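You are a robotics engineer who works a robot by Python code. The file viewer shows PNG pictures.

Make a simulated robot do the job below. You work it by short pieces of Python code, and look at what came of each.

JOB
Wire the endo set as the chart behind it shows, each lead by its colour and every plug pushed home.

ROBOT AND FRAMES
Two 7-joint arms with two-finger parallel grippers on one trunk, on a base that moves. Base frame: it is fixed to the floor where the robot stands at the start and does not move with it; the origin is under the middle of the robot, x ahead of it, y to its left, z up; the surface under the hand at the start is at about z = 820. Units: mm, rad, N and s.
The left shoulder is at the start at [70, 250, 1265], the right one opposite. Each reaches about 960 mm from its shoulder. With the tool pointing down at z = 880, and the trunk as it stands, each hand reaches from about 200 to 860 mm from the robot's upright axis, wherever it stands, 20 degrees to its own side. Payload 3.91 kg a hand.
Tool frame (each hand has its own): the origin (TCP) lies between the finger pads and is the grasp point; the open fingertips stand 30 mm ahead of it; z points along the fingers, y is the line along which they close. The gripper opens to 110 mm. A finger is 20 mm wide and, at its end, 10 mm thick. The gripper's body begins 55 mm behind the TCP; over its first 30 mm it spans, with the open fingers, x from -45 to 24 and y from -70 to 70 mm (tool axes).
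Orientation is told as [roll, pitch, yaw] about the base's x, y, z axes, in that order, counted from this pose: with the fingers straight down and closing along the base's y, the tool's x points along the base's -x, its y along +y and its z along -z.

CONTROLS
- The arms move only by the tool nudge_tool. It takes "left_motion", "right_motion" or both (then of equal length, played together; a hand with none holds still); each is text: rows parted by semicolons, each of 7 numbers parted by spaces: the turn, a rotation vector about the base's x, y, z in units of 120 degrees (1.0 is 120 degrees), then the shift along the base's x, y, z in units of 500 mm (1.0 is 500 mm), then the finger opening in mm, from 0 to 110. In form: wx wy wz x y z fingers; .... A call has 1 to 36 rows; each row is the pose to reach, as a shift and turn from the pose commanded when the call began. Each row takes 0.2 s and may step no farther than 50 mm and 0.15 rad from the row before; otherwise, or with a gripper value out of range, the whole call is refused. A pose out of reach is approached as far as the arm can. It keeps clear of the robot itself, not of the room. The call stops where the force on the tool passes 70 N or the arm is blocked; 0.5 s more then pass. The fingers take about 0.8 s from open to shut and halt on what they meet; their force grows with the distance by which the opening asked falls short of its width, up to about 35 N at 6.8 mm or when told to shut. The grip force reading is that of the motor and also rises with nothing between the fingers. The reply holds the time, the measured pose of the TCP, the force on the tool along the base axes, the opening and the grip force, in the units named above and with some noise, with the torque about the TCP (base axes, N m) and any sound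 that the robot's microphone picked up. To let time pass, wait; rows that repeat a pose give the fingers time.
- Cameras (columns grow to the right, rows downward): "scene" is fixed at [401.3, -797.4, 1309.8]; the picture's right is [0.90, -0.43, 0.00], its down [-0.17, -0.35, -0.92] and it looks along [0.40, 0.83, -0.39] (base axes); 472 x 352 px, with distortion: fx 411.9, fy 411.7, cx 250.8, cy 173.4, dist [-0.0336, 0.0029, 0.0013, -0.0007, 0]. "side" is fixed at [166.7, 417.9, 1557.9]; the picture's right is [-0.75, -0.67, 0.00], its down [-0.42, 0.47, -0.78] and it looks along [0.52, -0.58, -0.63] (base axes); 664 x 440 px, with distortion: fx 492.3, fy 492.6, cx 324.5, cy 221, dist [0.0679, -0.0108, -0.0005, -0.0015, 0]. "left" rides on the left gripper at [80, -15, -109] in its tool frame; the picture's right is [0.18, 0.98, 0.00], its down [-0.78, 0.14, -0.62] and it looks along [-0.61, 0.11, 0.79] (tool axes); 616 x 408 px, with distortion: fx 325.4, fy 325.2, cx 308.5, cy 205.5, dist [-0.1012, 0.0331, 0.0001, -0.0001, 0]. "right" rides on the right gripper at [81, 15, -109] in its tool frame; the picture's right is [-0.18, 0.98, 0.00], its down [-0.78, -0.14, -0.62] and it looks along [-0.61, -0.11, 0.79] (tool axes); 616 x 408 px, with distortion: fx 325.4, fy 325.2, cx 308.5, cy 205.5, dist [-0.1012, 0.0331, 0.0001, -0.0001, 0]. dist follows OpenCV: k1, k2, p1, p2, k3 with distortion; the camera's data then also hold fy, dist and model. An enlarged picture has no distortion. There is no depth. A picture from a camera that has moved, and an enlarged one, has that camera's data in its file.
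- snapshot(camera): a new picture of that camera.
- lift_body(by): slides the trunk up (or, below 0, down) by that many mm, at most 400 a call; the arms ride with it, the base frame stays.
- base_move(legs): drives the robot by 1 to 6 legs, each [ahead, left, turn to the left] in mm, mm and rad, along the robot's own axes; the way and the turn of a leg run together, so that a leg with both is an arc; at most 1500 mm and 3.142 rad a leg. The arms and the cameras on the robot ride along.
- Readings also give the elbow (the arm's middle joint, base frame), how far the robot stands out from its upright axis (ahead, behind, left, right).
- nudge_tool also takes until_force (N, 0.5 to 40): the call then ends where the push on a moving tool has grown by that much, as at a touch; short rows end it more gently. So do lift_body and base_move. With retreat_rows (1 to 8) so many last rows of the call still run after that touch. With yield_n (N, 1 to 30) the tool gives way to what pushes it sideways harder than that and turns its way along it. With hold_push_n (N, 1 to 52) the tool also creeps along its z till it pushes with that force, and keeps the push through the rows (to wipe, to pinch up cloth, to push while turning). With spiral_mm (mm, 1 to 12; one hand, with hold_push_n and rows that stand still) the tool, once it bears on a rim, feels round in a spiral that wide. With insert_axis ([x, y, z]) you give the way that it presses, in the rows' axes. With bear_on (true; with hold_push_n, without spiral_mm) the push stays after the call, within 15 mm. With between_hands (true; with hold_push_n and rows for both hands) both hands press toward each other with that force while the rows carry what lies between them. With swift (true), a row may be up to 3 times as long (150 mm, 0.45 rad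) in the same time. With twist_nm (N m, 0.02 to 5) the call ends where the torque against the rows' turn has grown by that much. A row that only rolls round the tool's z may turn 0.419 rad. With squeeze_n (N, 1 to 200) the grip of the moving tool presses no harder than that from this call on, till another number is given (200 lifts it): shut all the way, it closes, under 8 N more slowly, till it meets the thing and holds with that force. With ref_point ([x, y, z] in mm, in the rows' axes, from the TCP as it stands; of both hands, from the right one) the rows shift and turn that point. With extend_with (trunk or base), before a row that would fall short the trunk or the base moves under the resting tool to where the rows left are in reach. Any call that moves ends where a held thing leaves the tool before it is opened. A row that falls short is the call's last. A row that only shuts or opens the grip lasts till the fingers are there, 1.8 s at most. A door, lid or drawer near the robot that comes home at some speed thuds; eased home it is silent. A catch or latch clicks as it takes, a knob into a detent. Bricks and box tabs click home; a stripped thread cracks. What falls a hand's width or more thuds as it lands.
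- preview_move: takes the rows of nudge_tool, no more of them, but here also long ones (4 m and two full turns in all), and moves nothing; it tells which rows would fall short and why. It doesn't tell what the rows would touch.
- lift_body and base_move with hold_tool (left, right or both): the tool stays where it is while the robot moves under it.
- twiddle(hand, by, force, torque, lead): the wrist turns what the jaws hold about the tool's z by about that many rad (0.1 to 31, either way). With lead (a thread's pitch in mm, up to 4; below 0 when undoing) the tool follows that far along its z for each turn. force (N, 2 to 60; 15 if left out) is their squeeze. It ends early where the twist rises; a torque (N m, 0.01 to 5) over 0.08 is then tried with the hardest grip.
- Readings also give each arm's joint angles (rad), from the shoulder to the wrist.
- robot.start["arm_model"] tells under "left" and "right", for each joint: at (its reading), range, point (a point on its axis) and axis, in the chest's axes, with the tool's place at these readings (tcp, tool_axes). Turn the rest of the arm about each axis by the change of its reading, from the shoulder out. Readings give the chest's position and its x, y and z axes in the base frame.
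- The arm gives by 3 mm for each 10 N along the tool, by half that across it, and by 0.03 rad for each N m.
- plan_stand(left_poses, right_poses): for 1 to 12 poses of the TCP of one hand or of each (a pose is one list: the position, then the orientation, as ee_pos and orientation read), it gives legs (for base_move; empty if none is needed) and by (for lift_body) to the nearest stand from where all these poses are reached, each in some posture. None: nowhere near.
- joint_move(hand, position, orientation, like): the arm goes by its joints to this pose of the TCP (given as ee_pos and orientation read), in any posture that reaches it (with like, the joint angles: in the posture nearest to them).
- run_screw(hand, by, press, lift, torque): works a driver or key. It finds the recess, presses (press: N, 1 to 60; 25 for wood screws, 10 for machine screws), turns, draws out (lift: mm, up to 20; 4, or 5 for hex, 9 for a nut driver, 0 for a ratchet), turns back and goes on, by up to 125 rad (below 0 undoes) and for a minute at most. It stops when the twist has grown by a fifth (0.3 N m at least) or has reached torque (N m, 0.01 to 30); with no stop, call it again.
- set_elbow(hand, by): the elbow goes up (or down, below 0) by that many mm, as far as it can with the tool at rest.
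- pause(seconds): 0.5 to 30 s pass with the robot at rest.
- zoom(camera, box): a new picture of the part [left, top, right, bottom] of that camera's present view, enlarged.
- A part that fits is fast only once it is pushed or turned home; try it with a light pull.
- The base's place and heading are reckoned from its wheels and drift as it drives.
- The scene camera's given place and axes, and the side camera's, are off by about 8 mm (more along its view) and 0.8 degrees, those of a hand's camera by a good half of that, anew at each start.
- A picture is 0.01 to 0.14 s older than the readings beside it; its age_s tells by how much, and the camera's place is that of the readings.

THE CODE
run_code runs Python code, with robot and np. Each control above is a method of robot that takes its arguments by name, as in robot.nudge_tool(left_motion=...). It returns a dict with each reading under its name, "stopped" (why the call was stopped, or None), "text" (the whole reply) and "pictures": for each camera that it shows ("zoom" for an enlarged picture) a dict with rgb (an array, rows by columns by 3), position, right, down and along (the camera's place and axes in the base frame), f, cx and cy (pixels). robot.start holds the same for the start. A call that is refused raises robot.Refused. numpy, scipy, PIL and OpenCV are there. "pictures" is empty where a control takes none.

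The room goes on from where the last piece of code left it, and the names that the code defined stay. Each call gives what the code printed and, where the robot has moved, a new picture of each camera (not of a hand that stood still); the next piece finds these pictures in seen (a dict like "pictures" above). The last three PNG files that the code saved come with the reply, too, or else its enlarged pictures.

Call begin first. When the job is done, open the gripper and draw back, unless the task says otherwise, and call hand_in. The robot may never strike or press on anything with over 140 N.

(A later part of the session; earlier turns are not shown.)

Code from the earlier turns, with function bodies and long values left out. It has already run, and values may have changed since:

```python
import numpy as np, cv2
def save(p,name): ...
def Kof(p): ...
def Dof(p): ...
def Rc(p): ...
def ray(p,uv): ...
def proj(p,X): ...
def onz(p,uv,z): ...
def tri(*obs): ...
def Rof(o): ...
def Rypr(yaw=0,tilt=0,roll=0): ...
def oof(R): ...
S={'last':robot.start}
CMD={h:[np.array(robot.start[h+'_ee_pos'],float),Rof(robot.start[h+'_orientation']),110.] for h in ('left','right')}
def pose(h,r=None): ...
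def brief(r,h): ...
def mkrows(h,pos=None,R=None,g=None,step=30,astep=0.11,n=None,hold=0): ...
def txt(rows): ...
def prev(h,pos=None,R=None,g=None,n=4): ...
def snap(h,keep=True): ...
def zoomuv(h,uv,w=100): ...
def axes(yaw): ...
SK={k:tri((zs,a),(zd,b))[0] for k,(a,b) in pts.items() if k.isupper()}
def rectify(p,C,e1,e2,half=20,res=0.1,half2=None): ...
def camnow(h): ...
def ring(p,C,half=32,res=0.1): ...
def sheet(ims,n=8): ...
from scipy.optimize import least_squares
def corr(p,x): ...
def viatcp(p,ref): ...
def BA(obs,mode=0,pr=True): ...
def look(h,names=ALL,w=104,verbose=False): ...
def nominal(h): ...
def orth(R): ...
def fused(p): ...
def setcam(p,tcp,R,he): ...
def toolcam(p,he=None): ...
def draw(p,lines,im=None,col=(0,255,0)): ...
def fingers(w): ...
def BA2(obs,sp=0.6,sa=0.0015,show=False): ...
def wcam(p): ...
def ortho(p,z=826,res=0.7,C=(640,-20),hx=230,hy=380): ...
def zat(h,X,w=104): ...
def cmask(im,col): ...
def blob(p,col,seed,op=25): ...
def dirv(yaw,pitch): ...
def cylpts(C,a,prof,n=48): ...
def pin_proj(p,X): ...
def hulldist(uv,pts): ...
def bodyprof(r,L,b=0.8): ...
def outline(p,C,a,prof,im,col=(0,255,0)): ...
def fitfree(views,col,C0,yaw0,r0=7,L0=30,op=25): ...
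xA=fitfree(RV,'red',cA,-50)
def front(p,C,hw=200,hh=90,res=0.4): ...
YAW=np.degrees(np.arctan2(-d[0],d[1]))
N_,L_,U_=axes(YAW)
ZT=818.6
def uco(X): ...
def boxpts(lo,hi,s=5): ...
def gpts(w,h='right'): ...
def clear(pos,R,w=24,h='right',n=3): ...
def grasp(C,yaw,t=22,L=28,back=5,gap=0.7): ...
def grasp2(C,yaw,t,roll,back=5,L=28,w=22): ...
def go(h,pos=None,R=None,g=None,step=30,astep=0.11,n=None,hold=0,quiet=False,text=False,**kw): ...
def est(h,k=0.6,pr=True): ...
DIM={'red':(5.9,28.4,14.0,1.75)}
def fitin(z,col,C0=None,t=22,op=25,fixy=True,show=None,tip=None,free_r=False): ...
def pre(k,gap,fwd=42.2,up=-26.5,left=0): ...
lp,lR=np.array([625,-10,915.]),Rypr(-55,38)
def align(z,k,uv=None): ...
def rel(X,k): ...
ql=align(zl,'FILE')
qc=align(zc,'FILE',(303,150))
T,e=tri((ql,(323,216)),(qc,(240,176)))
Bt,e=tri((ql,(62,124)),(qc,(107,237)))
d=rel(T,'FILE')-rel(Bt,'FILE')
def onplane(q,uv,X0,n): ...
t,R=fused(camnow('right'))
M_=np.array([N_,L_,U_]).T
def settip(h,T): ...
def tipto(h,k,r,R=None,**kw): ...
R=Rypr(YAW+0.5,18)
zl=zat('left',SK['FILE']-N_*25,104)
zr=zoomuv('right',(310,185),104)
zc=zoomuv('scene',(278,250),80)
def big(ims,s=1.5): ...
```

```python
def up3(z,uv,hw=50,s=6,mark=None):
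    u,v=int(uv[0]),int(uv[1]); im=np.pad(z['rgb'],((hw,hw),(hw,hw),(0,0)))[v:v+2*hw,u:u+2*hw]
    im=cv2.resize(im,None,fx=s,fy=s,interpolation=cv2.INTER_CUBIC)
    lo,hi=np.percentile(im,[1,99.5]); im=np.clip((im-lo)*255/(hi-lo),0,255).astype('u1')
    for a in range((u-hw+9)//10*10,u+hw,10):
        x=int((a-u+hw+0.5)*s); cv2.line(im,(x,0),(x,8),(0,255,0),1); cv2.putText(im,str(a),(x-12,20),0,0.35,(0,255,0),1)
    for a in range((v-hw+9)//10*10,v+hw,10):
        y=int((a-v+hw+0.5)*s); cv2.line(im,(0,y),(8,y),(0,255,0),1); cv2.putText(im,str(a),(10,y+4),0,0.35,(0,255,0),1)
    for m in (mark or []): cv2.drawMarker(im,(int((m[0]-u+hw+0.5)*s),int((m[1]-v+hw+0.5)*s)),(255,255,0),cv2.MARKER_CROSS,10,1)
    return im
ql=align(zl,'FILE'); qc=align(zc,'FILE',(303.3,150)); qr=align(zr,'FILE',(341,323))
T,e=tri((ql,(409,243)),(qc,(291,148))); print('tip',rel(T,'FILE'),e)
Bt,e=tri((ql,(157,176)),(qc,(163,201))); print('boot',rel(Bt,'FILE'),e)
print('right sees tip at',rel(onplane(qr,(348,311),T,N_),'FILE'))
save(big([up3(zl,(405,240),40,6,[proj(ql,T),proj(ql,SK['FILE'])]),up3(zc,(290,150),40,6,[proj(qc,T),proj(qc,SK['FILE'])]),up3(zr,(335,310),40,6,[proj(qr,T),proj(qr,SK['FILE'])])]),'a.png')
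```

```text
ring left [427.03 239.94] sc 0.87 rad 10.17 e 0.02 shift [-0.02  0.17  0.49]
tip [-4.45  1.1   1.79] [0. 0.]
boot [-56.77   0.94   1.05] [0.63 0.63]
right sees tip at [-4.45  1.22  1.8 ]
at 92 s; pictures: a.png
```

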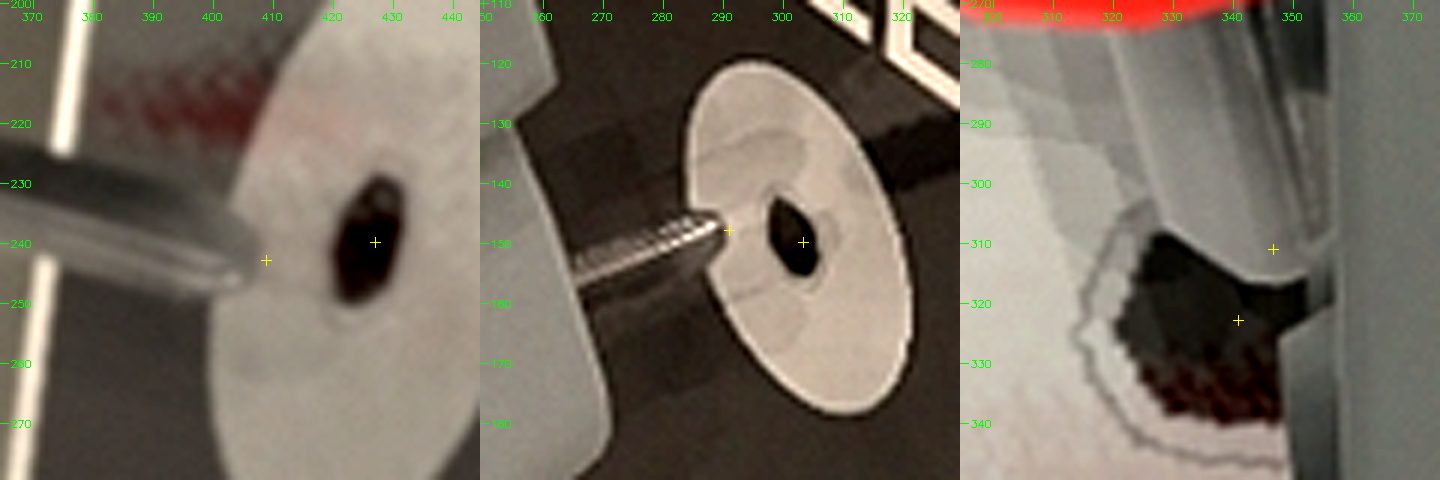

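```python
settip('right',T)
tipto('right','FILE',[-2,0,0],step=2); S['last']=robot.pause(seconds=0.5)
def views(k,hs=('left','scene','right')):
    out=[]
    for h in hs:
        if h=='scene': z=zoomuv('scene',proj(robot.start['pictures']['scene'],SK[k]-N_*20),80)
        elif h=='side': z=zoomuv('side',proj(robot.start['pictures']['side'],SK[k]-N_*20),112)
        elif h==S.get('h','right'): z=zat(h,CMD[h][0]+CMD[h][1]@[0,0,22],104)
        else: z=zat(h,SK[k]-N_*20,104)
        out.append(z)
    return out
zl,zc,zr=views('FILE')
save(big([up3(z,proj(wcam(z) if z['hand'] in CMD else z,SK['FILE']),50,5) for z in (zl,zc,zr)]),'a.png')
```

```text
right t 92.4 pos [ 721.1 -207.2  885.9] ori [  0.17 -18.16   8.31] F [0.2, 0.1, 0.1] T [0.0, -0.01, 0.01] w 10.2 gf 34.1 stop None
at 93 s; pictures: scene, side, a.png
```

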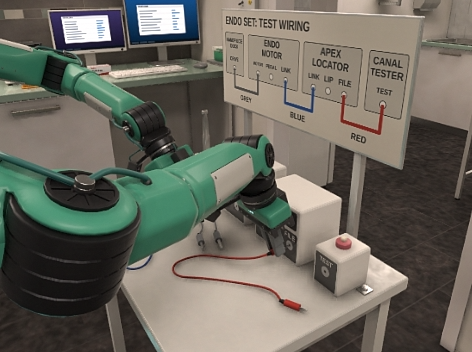

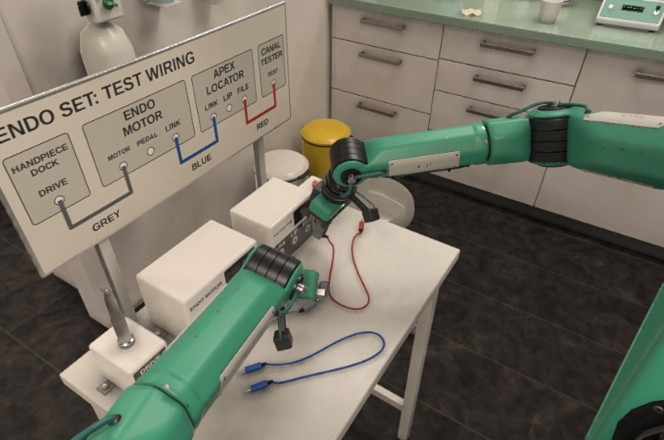

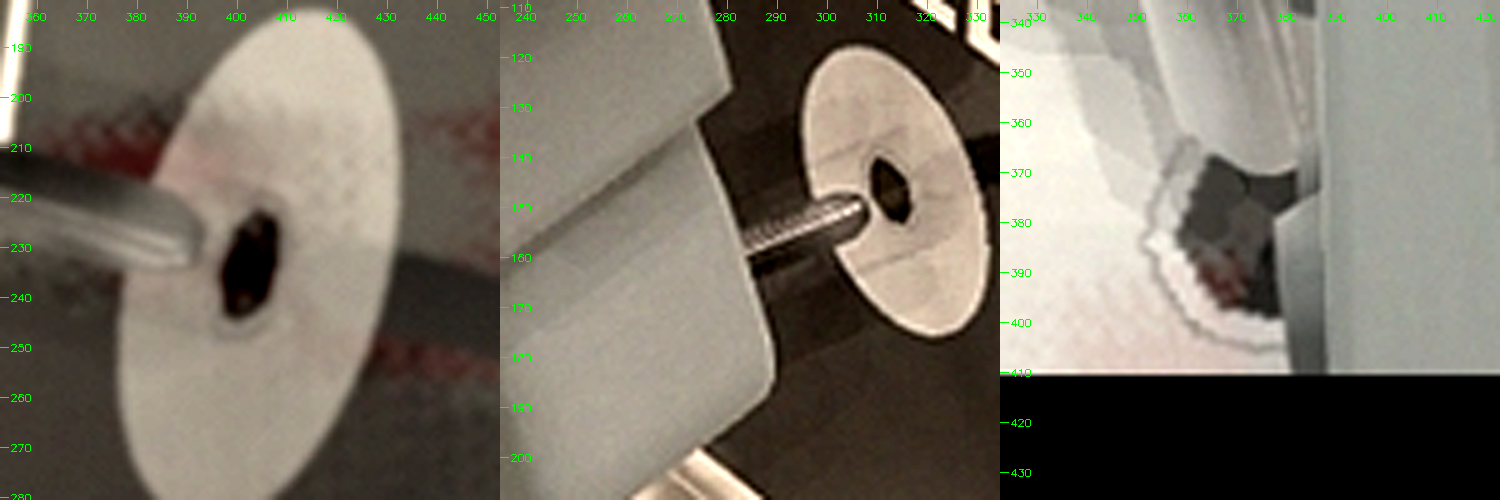

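```python
def extra(r):
    return [l for l in r['text'].split('\n') if not l.startswith(('left','right','chest','trunk','robot x','stands','time_s'))]
def push(h,k,depths,fmax=12,lat=(0,0)):
    for d in depths:
        r=tipto(h,k,[d,*lat],step=1.5,hold=2,quiet=True)
        F=np.array(r[h+'_contact_force'])@M_; p,R=pose(h)
        print('d %.1f'%d,'tip read',rel(p+R@S['tip'],k),'F',F,'T',np.array(r[h+'_torque'])@M_,'w',r[h+'_gripper_width'],extra(r))
        if abs(F[0])>fmax or np.hypot(F[1],F[2])>8 or r['stopped']: break
    return d
push('right','FILE',[0,1.5,3,5,7,9,11],10)
zl,zc,zr=views('FILE'); save(big([zl['rgb'],zc['rgb'],zr['rgb']]),'a.png')
```

```text
d 0.0 tip read [0.4  0.61 0.67] F [-0.24  0.44 -0.6 ] T [ 0.02 -0.02 -0.04] w 10.2 []
d 1.5 tip read [2.02 0.99 0.05] F [-0.01  0.61  0.6 ] T [-0.03 -0.03  0.  ] w 10.2 []
d 3.0 tip read [2.69 0.6  0.79] F [-0.28  0.14  0.6 ] T [-0.02 -0.04 -0.03] w 10.2 []
d 5.0 tip read [5.   0.94 0.32] F [-2.05 -0.92  0.3 ] T [ 0.02  0.02 -0.05] w 10.2 []
d 7.0 tip read [6.37 0.35 0.09] F [-3.38 -1.03  0.7 ] T [-0.04  0.11 -0.04] w 10.2 []
d 9.0 tip read [8.31 0.41 0.91] F [-3.48 -0.31  1.4 ] T [-0.04  0.06  0.  ] w 10.2 []
d 11.0 tip read [8.97 0.19 0.21] F [-6.55  0.13  2.8 ] T [0.02 0.06 0.  ] w 10.2 []
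at 99 s; pictures: scene, right, side, a.png
```

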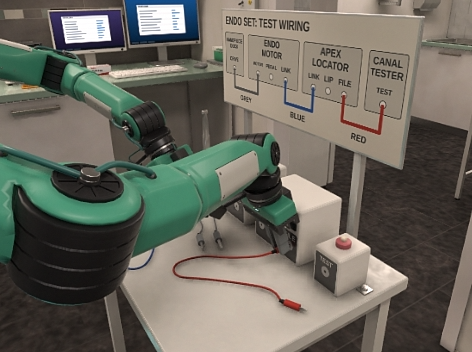

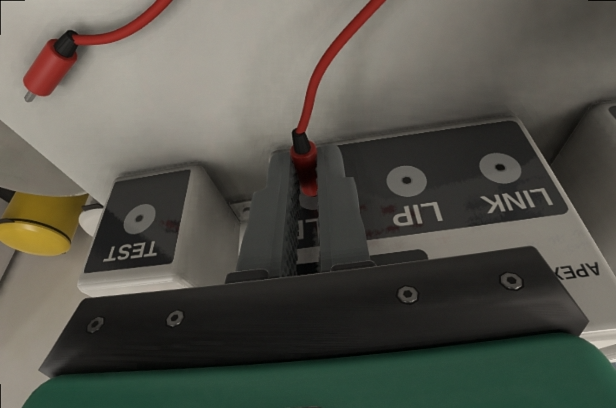

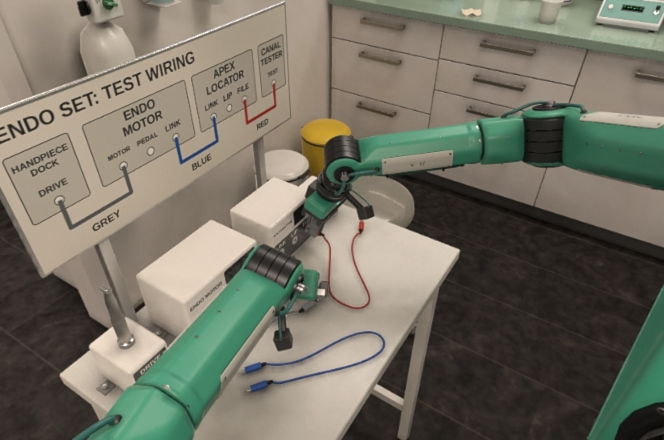

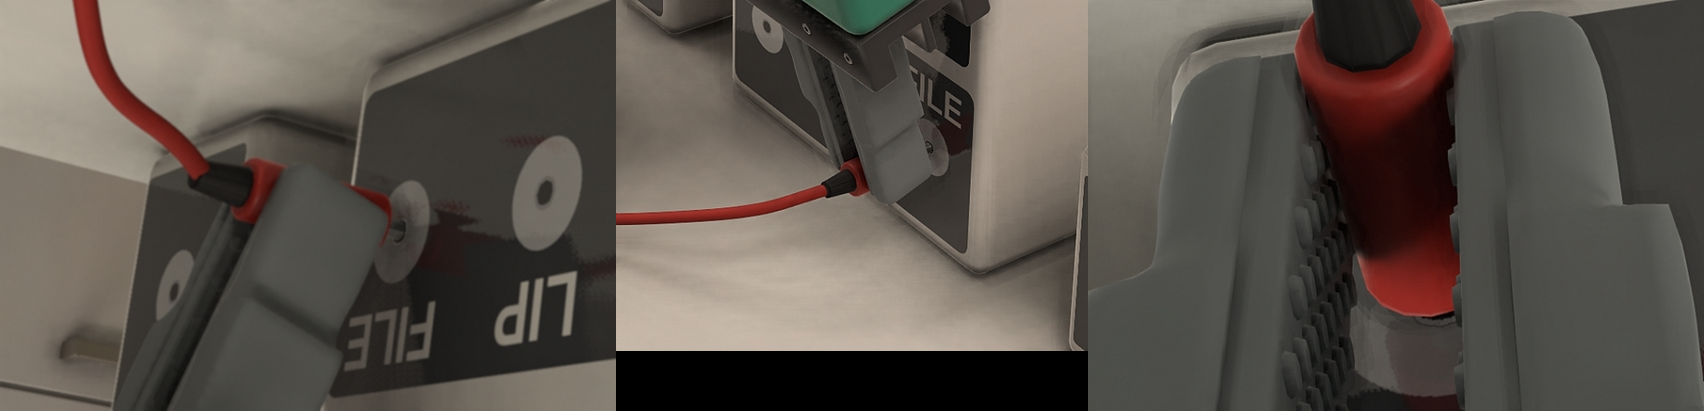

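```python
push('right','FILE',[12.5,14,15,16,17,18,19],20,lat=(0,0.3))
zl,zc,zr=views('FILE'); save(big([zl['rgb'],zc['rgb'],zr['rgb']]),'a.png')
```

```text
d 12.5 tip read [ 9.49 -0.1   0.62] F [-7.37  0.75  1.7 ] T [0.02 0.16 0.04] w 10.2 []
d 14.0 tip read [10.18  1.29  1.82] F [-9.48 -0.57  1.7 ] T [-0.01  0.23  0.01] w 10.2 []
d 15.0 tip read [10.56  1.21  1.82] F [-11.65  -0.26   2.5 ] T [ 0.01  0.27 -0.02] w 10.2 []
d 16.0 tip read [12.85  1.18  1.38] F [-7.95  0.22  1.5 ] T [-0.02  0.19  0.02] w 10.2 []
d 17.0 tip read [13.32  1.62  0.28] F [-9.72  1.28  1.6 ] T [-0.    0.21  0.05] w 10.2 ['heard: snap']
d 18.0 tip read [13.32  1.62  0.28] F [-9.08  0.08  1.3 ] T [0.02 0.18 0.02] w 10.2 []
d 19.0 tip read [13.64  1.56  0.27] F [-13.94   1.38   3.4 ] T [-0.01  0.35  0.  ] w 10.2 []
at 104 s; pictures: scene, right, side, a.png
```

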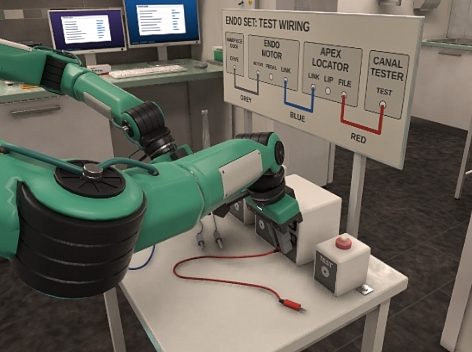

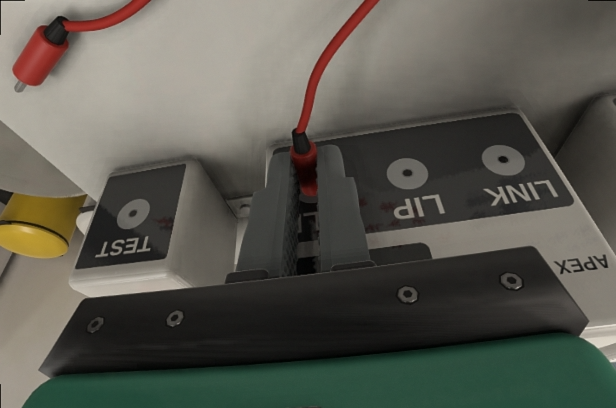

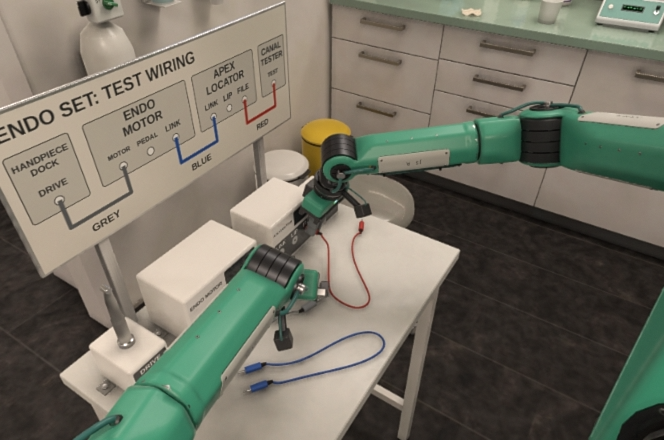

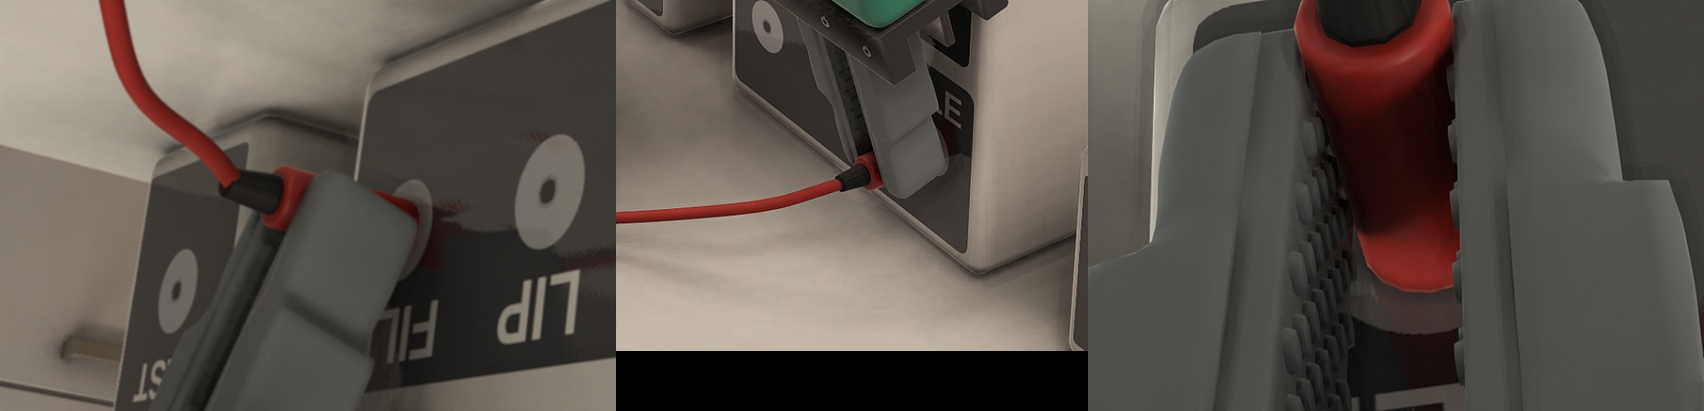

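```python
push('right','FILE',[20.5],20,lat=(0,0.3))
push('right','FILE',[16,14.3],30,lat=(0,0.3))
go('right',g=30,hold=3)
go('right',CMD['right'][0]-N_*15+U_*45,step=10); est('right')
zl=zat('left',SK['FILE']-N_*20,104); zc=zoomuv('scene',(285,247),80); zr=zat('right',SK['FILE']-N_*15,150)
save(big([zl['rgb'],zc['rgb'],zr['rgb']]),'a.png')
```

```text
d 20.5 tip read [13.68  1.55  0.29] F [-19.35   0.33   4.4 ] T [ 0.03  0.38 -0.04] w 10.2 []
d 16.0 tip read [13.65  1.48  0.37] F [-4.78  1.19  2.1 ] T [-0.01  0.15 -0.03] w 10.2 []
d 14.3 tip read [13.52  1.52  0.38] F [1.29 1.23 0.1 ] T [0.06 0.02 0.  ] w 10.2 []
right t 108.4 pos [ 736.7 -206.9  886.7] ori [  0.11 -17.93   8.37] F [0.1, 0.5, -0.3] T [0.01, 0.01, 0.01] w 30.3 gf 0.1 stop None
right t 109.8 pos [ 722.5 -206.9  932.4] ori [  0.23 -17.99   8.48] F [1.2, 0.7, -0.5] T [0.02, -0.03, -0.02] w 30.3 gf 0.1 stop None
  est-cmd [0.24 0.28 1.47] [ 0.2   0.07 -0.1 ] F [-0.6, 0.0, 0.1]
at 110 s; pictures: scene, right, side, a.png
```

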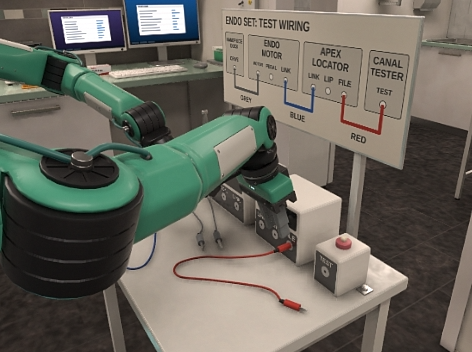

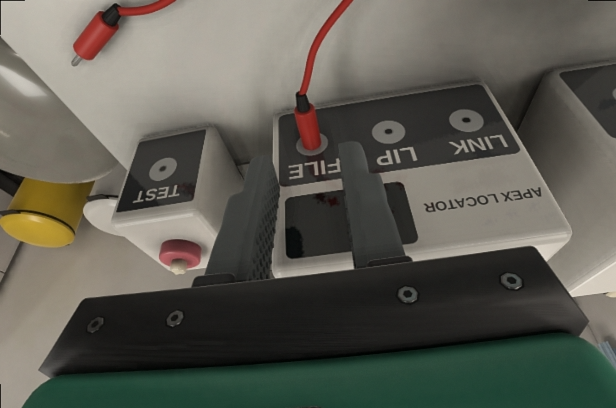

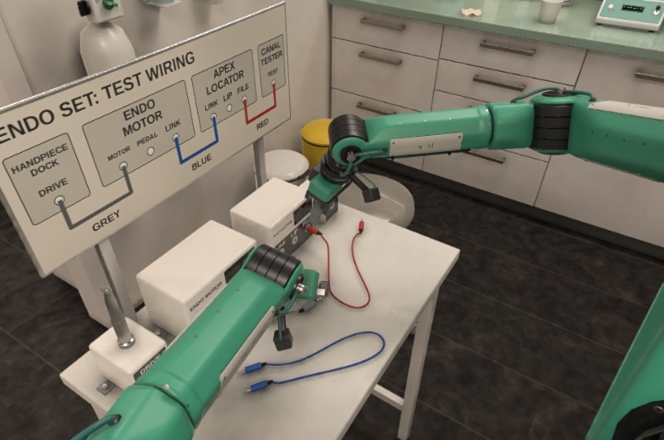

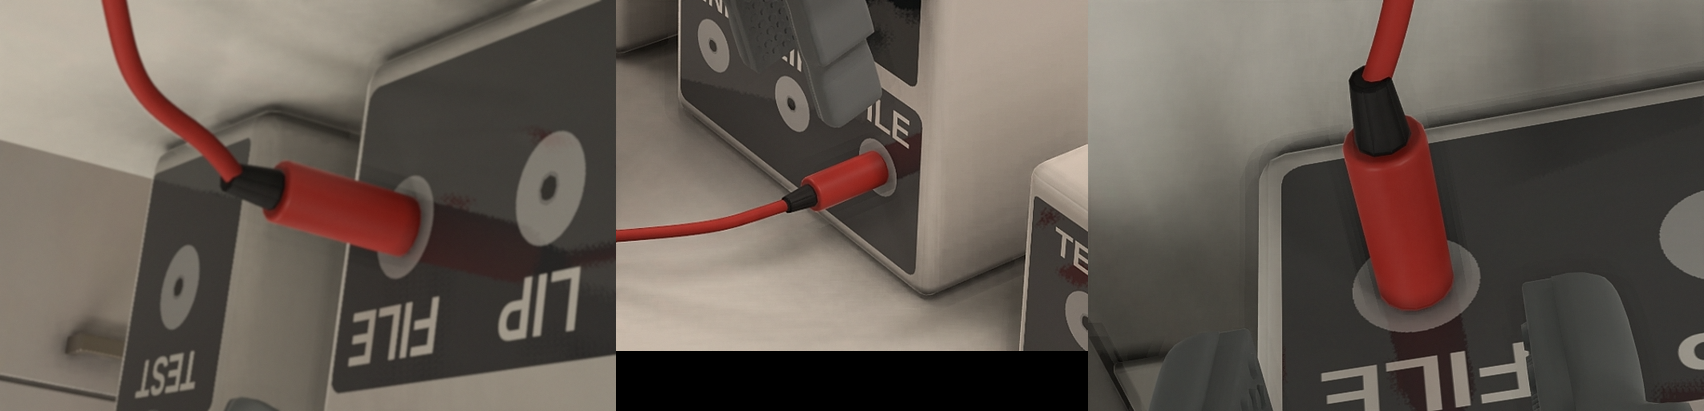

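```python
def blob2(p,q,col,C,a,grow=8):
    r,L,PL,pr=DIM[col]; uv=pin_proj(q,cylpts(C,a,bodyprof(r,L))); M=np.zeros(p['rgb'].shape[:2],'u1')
    cv2.fillConvexPoly(M,cv2.convexHull(uv.astype('i4')),1); M=cv2.dilate(M,cv2.getStructuringElement(cv2.MORPH_ELLIPSE,(2*grow+1,)*2))
    m=cv2.morphologyEx((cmask(p['rgb'],col)&(M>0)).astype('u1'),cv2.MORPH_OPEN,np.ones((3,3),'u1'))
    cs=max(cv2.findContours(m,cv2.RETR_EXTERNAL,cv2.CHAIN_APPROX_NONE)[0],key=len)
    hull=cv2.convexHull(cs); pts=cs[:,0,:].astype(float)
    d=np.array([cv2.pointPolygonTest(hull,(float(a),float(b)),True) for a,b in pts]); return pts[d<1.5][::2]
def fittab(q,col,C0,yaw0,op=25):
    r,L,PL,pr=DIM[col]; B=blob(q,col,proj(q,C0),op); x=np.r_[C0,np.radians(yaw0)]
    for it in range(2):
        f=lambda x: np.r_[hulldist(pin_proj(q,cylpts(x[:3],dirv(x[3],0),bodyprof(r,L))),B)+0.5,(x[2]-ZT-r)*8]
        s=least_squares(f,x,loss='soft_l1',x_scale=[1,1,1,.03]); x=s.x; B=blob2(q,q,col,x[:3],dirv(x[3],0))
    print('C',x[:3],'yaw %.1f'%np.degrees(x[3]),'rms %.2f'%np.sqrt(np.mean(s.fun**2)))
    im=q['rgb'].copy(); a=dirv(x[3],0); outline(q,x[:3],a,bodyprof(r,L),im); outline(q,x[:3],a,[(L/2,pr),(L/2+PL-pr,pr),(L/2+PL-0.3*pr,0.7*pr),(L/2+PL,0.1)],im,(255,255,0))
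    return x[:3],np.degrees(x[3]),im
ZT=820.0
gp,gR=grasp(xA[:3],-58.3,22,back=6)
go('right',[680,-240,950],Rypr(-15,22)); go('right',gp+[0,0,70],gR,g=26); est('right')
go('right',gp+[0,0,40],gR); est('right')
q=wcam(zat('right',xA[:3],150)); C,yw,im=fittab(q,'red',xA[:3],-58); save(im,'a.png')
```

```text
right t 111.7 pos [ 680.6 -239.   949.2] ori [  0.17 -22.   -15.24] F [-0.6, -0.8, 0.2] T [0.01, -0.04, -0.01] w 30.3 gf 0.0 stop None
right t 113.7 pos [ 695.3 -316.8  922.3] ori [ -0.06 -21.66 -58.1 ] F [0.1, 0.1, -0.4] T [0.02, -0.01, 0.01] w 26.1 gf 0.1 stop None
  est-cmd [-0.11  0.1   0.45] [0.26 0.16 0.18] F [-0.7, 0.6, -0.4]
right t 115.1 pos [ 695.5 -316.7  892. ] ori [  0.   -21.72 -58.16] F [-0.8, -0.4, -0.3] T [-0.02, 0.0, 0.0] w 26.1 gf 0.0 stop None
  est-cmd [-0.56 -0.82 -0.33] [0.28 0.2  0.15] F [-0.1, -0.2, -0.1]
C [ 697.65 -318.73  825.84] yaw -56.0 rms 0.74
at 116 s; pictures: scene, right, side, a.png
```

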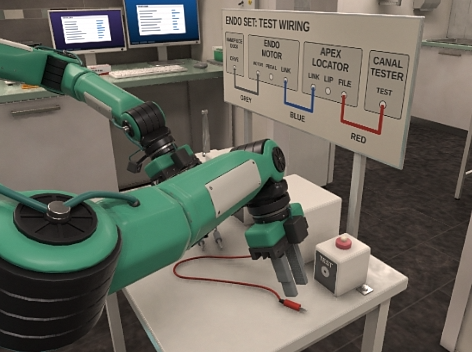

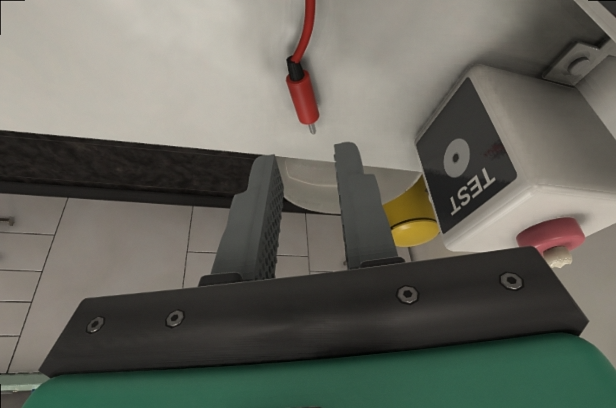

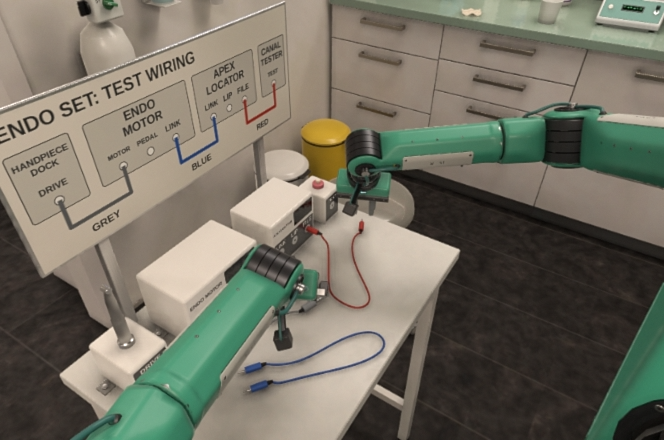

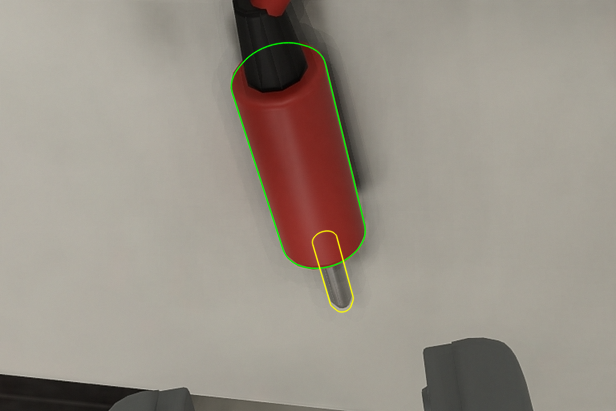

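```python
def pick(h,C,yw,col,t=22,back=6,g=26):
    r,L,PL,pr=DIM[col]
    gp,gR=grasp(C,yw,t,L,back); print('clear',clear(gp,gR,g,h))
    go(h,gp+[0,0,25],gR,g=g,step=15,quiet=True)
    rr=go(h,gp+[0,0,5],step=6,until_force=5,quiet=True)
    if rr['stopped']: print('early stop'); brief(rr,h); return False
    est(h)
    rr=go(h,gp+[0,0,-4],step=1,until_force=3,quiet=True); print('touch',rr['stopped'] is not None,pose(h)[0]-gp)
    S['last']=robot.pause(seconds=0.5); print(S['last'][h+'_contact_force'])
    go(h,CMD[h][0]+[0,0,0.3],g=2*r+0.5,hold=2,quiet=True)
    go(h,g=0,hold=3)
    return True
if pick('right',C,yw,'red'):
    z0=zoomuv('right',(305,170),104)
    go('right',CMD['right'][0]+[-5,5,35],step=8)
    go('right',pre('TEST',25,40,-25),Rypr(YAW,20),step=10,astep=0.08); est('right')
    zl,zc,zr=views('TEST'); z1=zoomuv('right',(305,170),104)
    save(big([z0['rgb'],z1['rgb']]),'b.png'); save(big([zl['rgb'],zc['rgb']]),'a.png')
```

```text
clear [(25.5, 'body1', 'test'), (31.6, 'body1', 'knob'), (35.6, 'body1', 'apex')]
  est-cmd [ 0.98 -0.36  1.14] [ 0.16 -0.09 -0.25] F [-0.3, -0.2, -0.2]
NOTE: resync stopped in row 8 (right hand): the force on the tool changed by as much as was asked; the commanded pose now lies on the row's line, as far along as the tool got
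touch True [ 0.23 -0.18 -0.26]
[-1.2, 0.3, 0.8]
right t 122.8 pos [ 690.6 -306.3  850.5] ori [  0.   -21.83 -56.32] F [0.3, -1.2, 0.3] T [-0.02, -0.02, -0.01] w 10.4 gf 34.8 stop None
right t 124.1 pos [ 684.2 -303.1  888. ] ori [  0.11 -21.94 -56.32] F [-0.1, 0.9, 0.4] T [0.05, 0.0, -0.01] w 10.4 gf 35.0 stop None
right t 127.6 pos [ 711.3 -311.1  884.2] ori [ -0.17 -20.28   8.19] F [-0.5, -0.2, -1.2] T [0.02, -0.03, 0.01] w 10.4 gf 35.1 stop None
  est-cmd [ 0.23  0.1  -0.72] [-0.06 -0.26 -0.07] F [0.1, -0.5, 0.3]
at 128 s; pictures: scene, right, side, b.png, a.png
```

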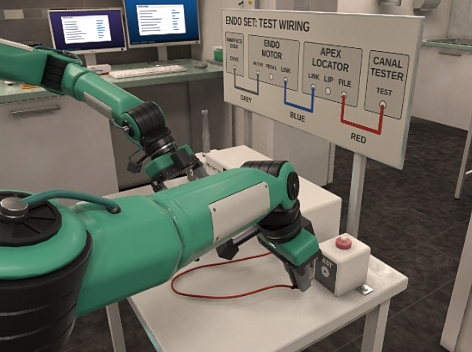

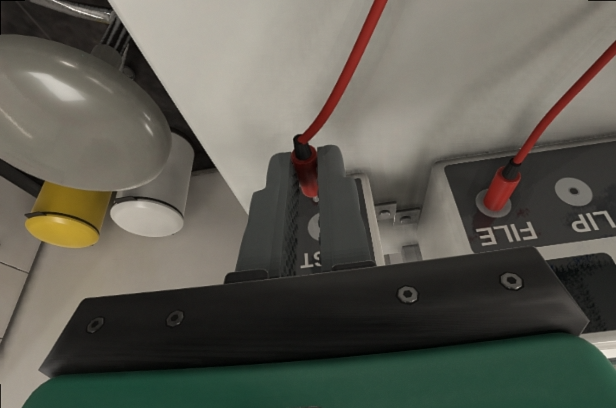

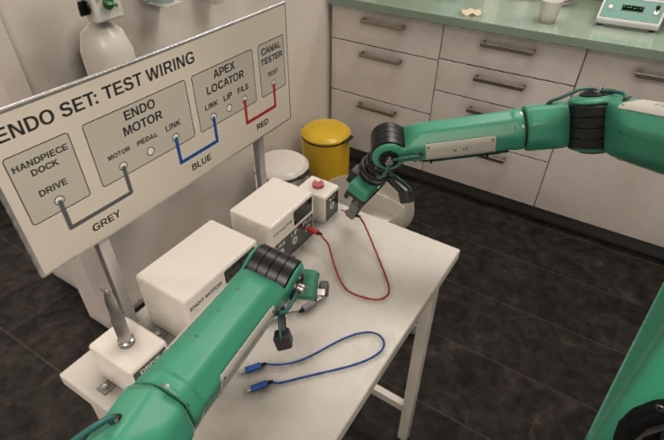

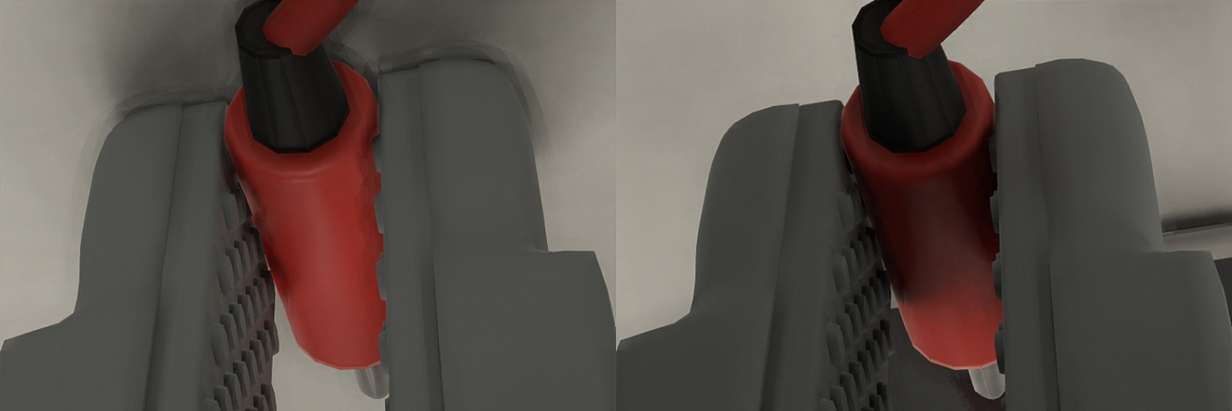

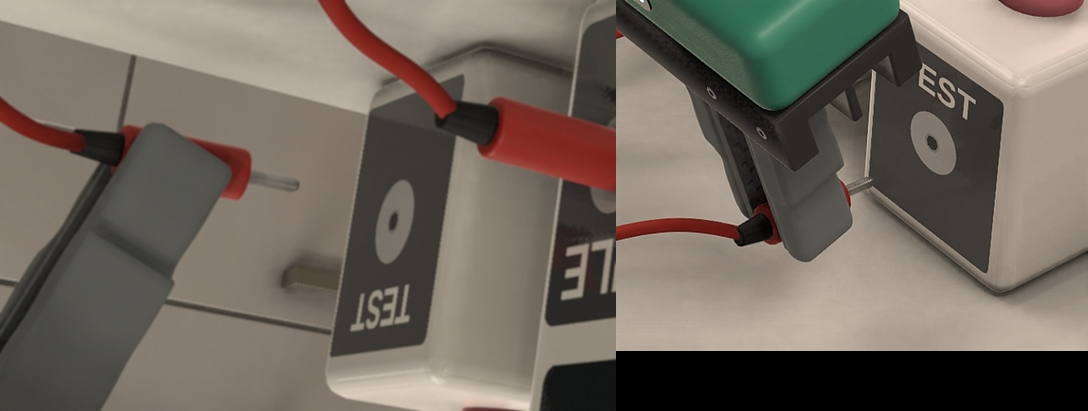

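```python
def meas(k,qs,tips,boots=None):
    T,e=tri(*zip(qs,tips)); print('tip',rel(T,k),e); out=[T]
    if boots:
        Bt,e=tri(*zip(qs,boots)); d=rel(T,k)-rel(Bt,k); ang=np.degrees([np.arctan2(d[1],d[0]),np.arctan2(d[2],d[0])])
        print('boot',rel(Bt,k),e,'len',np.linalg.norm(d),'yaw,pitch',ang); out.append(ang)
    return out
ql=align(zl,'TEST'); qc=align(zc,'TEST',(317,143))
T,ang=meas('TEST',(ql,qc),((300,186),(257,181)),((77,141),(122,236)))
settip('right',T); S['h']='right'
tipto('right','TEST',[-4,0,0],Rypr(YAW,20-ang[1]),step=5); S['last']=robot.pause(seconds=0.5)
zl,zc,zr=views('TEST')
def trio(zs_,k,hw=50,s=5): 
    out=[]
    for z in zs_:
        uv=proj(wcam(z) if z['hand'] in CMD else z,SK[k])+(SOFF if z['hand']=='scene' else 0); out.append(up3(z,uv,hw,s))
    return big(out)
SOFF=np.array([317,143])-proj(zc,SK['TEST'])
save(trio((zl,zc,zr),'TEST'),'a.png')
```

```text
ring left [394.04 221.13] sc 0.93 rad 10.20 e 0.05 shift [-0.06  0.4  -0.42]
tip [-24.43  -0.38  -3.45] [0.26 0.26]
boot [-76.     0.58  -1.89] [0.3 0.3] len 51.60737061845928 yaw,pitch [-1.07 -1.73]
right t 129.5 pos [ 729.7 -308.4  886.9] ori [ -0.06 -21.94   8.14] F [0.5, 0.3, -0.2] T [0.01, 0.0, -0.02] w 10.4 gf 34.5 stop None
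at 130 s; pictures: scene, right, side, a.png
```

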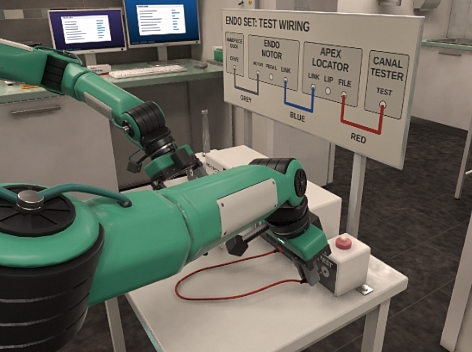

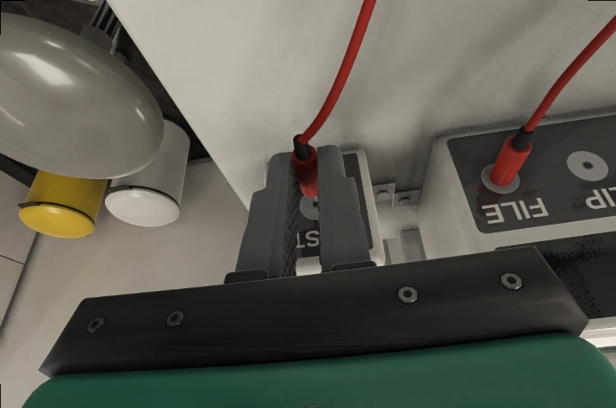

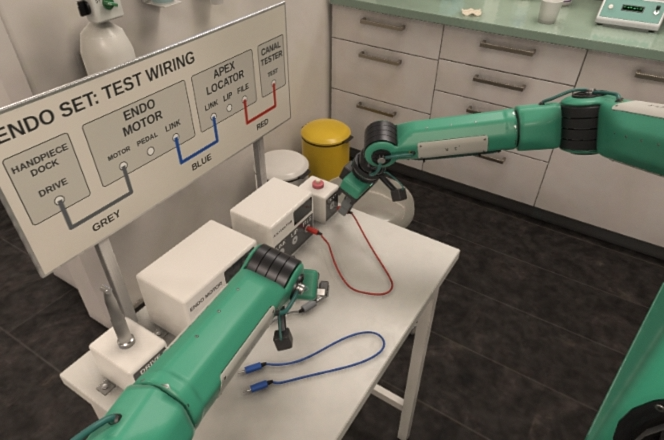

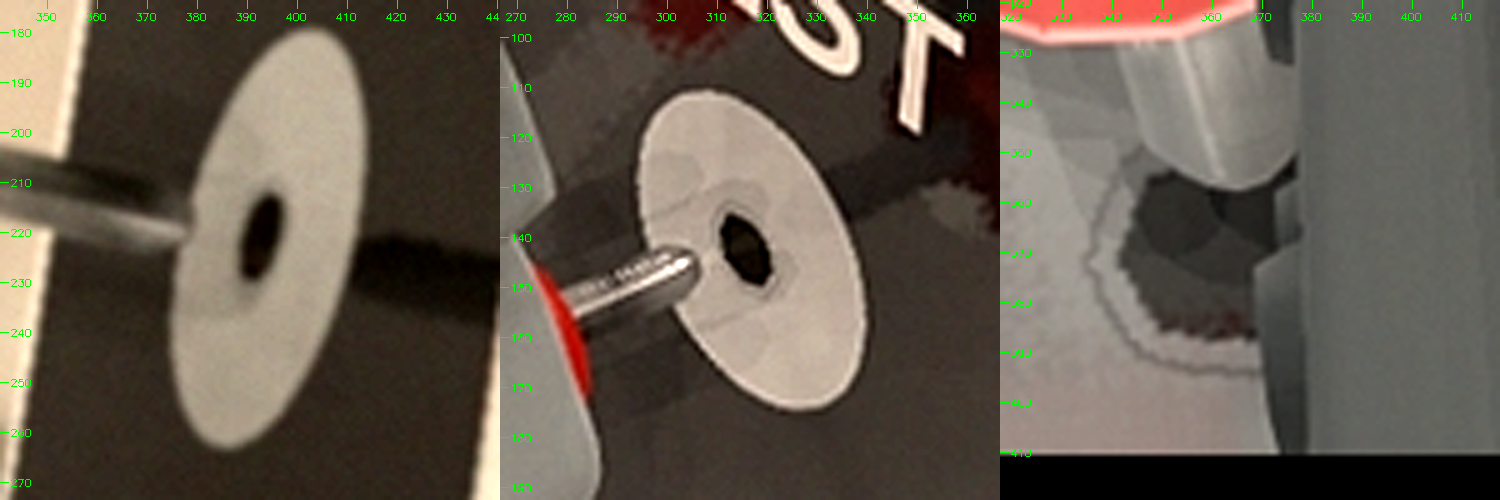

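```python
ql=align(zl,'TEST',(394.2,221.2)); qc=align(zc,'TEST',(317,142.5)); qr=align(zr,'TEST',(361,370))
T,=meas('TEST',(ql,qc,qr),((379.5,218.5),(307,145.5),(365,351)))
settip('right',T)
push('right','TEST',[-1.5,1,3,5,8,11,13,15,16.5,18,19.5,21],17)
zl,zc,zr=views('TEST'); save(big([zl['rgb'],zc['rgb'],zr['rgb']]),'a.png')
```

```text
tip [-3.87  0.66  0.22] [0.19 0.25 0.29]
d -1.5 tip read [-1.65 -0.12  0.51] F [-0.34 -0.25 -0.4 ] T [ 0.01 -0.01  0.03] w 10.4 []
d 1.0 tip read [1.87 0.49 0.51] F [ 0.27  0.47 -0.7 ] T [0.   0.   0.02] w 10.4 []
d 3.0 tip read [ 2.2  -0.37 -0.67] F [-0.1   0.72 -0.3 ] T [ 0.    0.   -0.04] w 10.4 []
d 5.0 tip read [ 4.1   1.   -0.74] F [-3.25  1.27 -0.9 ] T [-0.04  0.14  0.02] w 10.4 []
d 8.0 tip read [7.41 0.83 0.36] F [-2.15  1.92 -0.3 ] T [0.02 0.12 0.04] w 10.4 []
d 11.0 tip read [ 9.14  1.36 -0.96] F [-8.09  1.36  0.6 ] T [0.08 0.18 0.02] w 10.4 []
d 13.0 tip read [10.07 -0.3   0.35] F [-9.77  1.6   0.1 ] T [0.01 0.24 0.07] w 10.4 []
d 15.0 tip read [11.93  0.75 -0.75] F [-8.95  0.97 -0.6 ] T [0.02 0.23 0.03] w 10.4 []
d 16.5 tip read [14.53  0.85 -0.86] F [-9.35  0.32  1.8 ] T [-0.02  0.14 -0.01] w 10.4 ['heard: snap']
d 18.0 tip read [13.65  0.45  0.64] F [-12.06   0.41   3.5 ] T [0.03 0.19 0.05] w 10.4 []
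d 19.5 tip read [13.59  0.52  0.49] F [-17.37   2.17   3.5 ] T [0.02 0.24 0.07] w 10.4 []
at 140 s; pictures: scene, right, side, a.png
```

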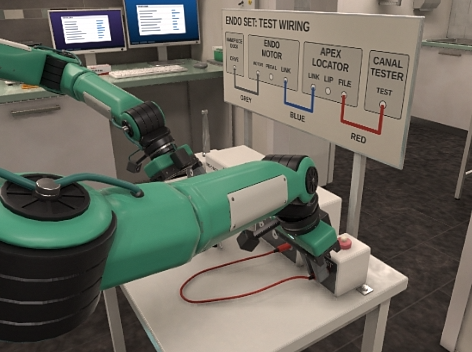

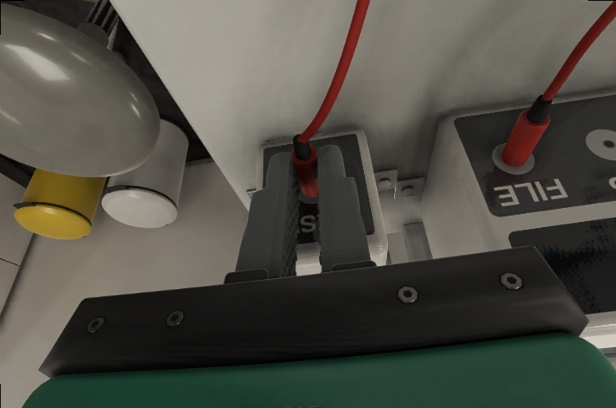

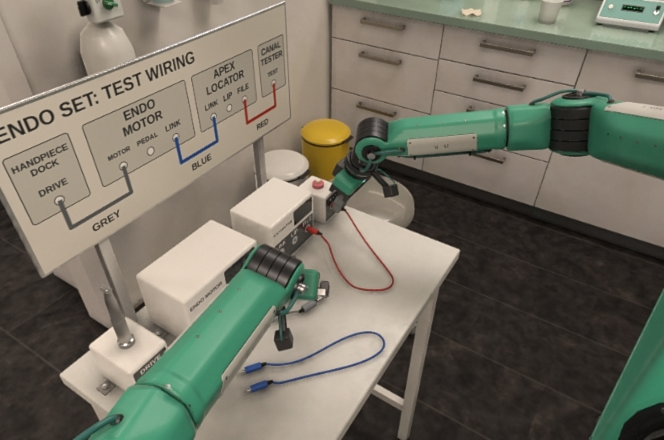

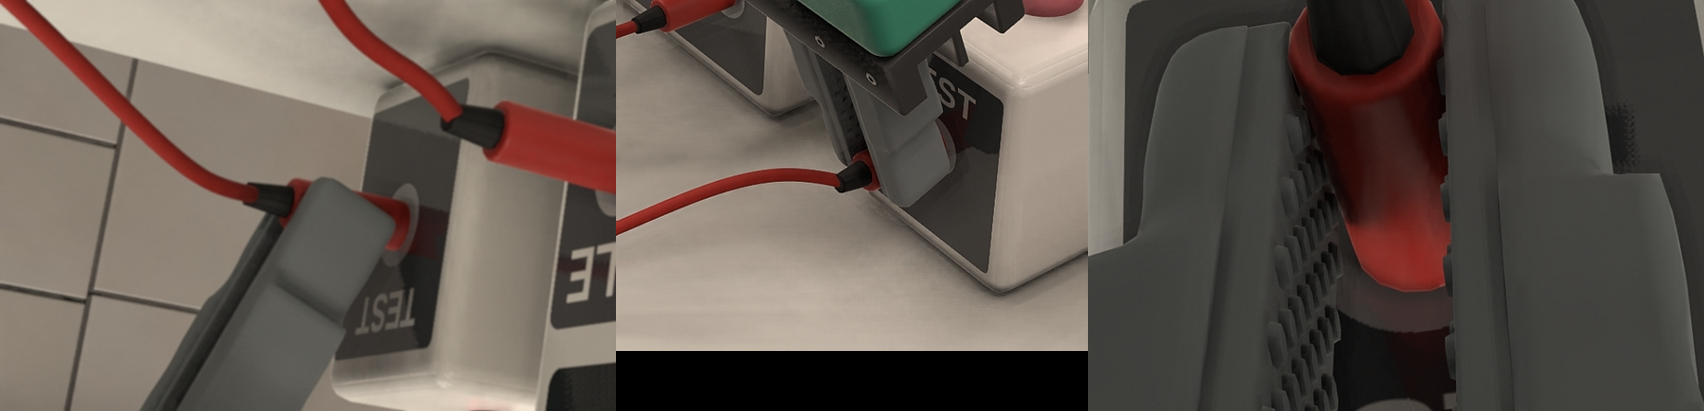

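```python
push('right','TEST',[16.5,14.7],30)
go('right',g=30,hold=3)
go('right',CMD['right'][0]-N_*20+U_*50,step=10)
zl=zat('left',SK['TEST']-N_*20,104); zc=zoomuv('scene',(305,260),100)
save(big([zl['rgb'],zc['rgb']]),'b.png')
go('left',[570,60,990],Rypr(-40,30)); go('left',[470,340,1050],Rypr(0,20))
go('right',[620,-200,1010],Rypr(0,10),g=110); go('right',[590,10,1110],Rypr(0,-8)); est('right')
p=wcam(snap('right')); save(ortho(p),'a.png')
```

```text
d 16.5 tip read [13.53  0.51  0.5 ] F [-7.71  0.49  1.5 ] T [0.01 0.16 0.04] w 10.4 []
d 14.7 tip read [13.55  0.42  0.6 ] F [-3.51  1.61  0.  ] T [0.06 0.07 0.05] w 10.4 []
right t 143.1 pos [ 747.2 -306.7  886.3] ori [ -0.11 -21.54   8.25] F [-0.2, 0.3, 0.7] T [0.03, 0.0, -0.01] w 29.4 gf 0.1 stop None
right t 144.8 pos [ 728.8 -307.2  937.2] ori [ -0.11 -21.66   8.25] F [-0.3, 0.4, -0.1] T [-0.01, -0.03, 0.0] w 29.4 gf 0.0 stop None
left t 146.1 pos [567.5  58.4 989.1] ori [  0.06 -30.19 -39.82] F [1.0, -0.2, -0.3] T [0.0, -0.01, 0.04] w 110.4 gf 0.1 stop None
left t 148.8 pos [ 469.1  338.8 1047.6] ori [  0.23 -20.11  -0.11] F [-0.2, 0.5, 0.9] T [-0.03, 0.0, -0.03] w 110.4 gf 0.1 stop None
right t 150.5 pos [ 621.  -198.3 1011.7] ori [ -0.23 -10.2    0.06] F [-0.7, -0.6, -0.3] T [0.01, 0.03, -0.02] w 110.0 gf 0.1 stop None
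right t 152.6 pos [ 592.    12.5 1111.3] ori [-0.17  7.91 -0.11] F [-0.4, -0.2, -0.4] T [-0.01, 0.02, 0.0] w 110.0 gf 0.0 stop None
  est-cmd [1.24 2.03 0.42] [-0.19 -0.06 -0.08] F [-0.3, -0.8, 0.7]
at 153 s; pictures: scene, right, left, side, b.png, a.png
```

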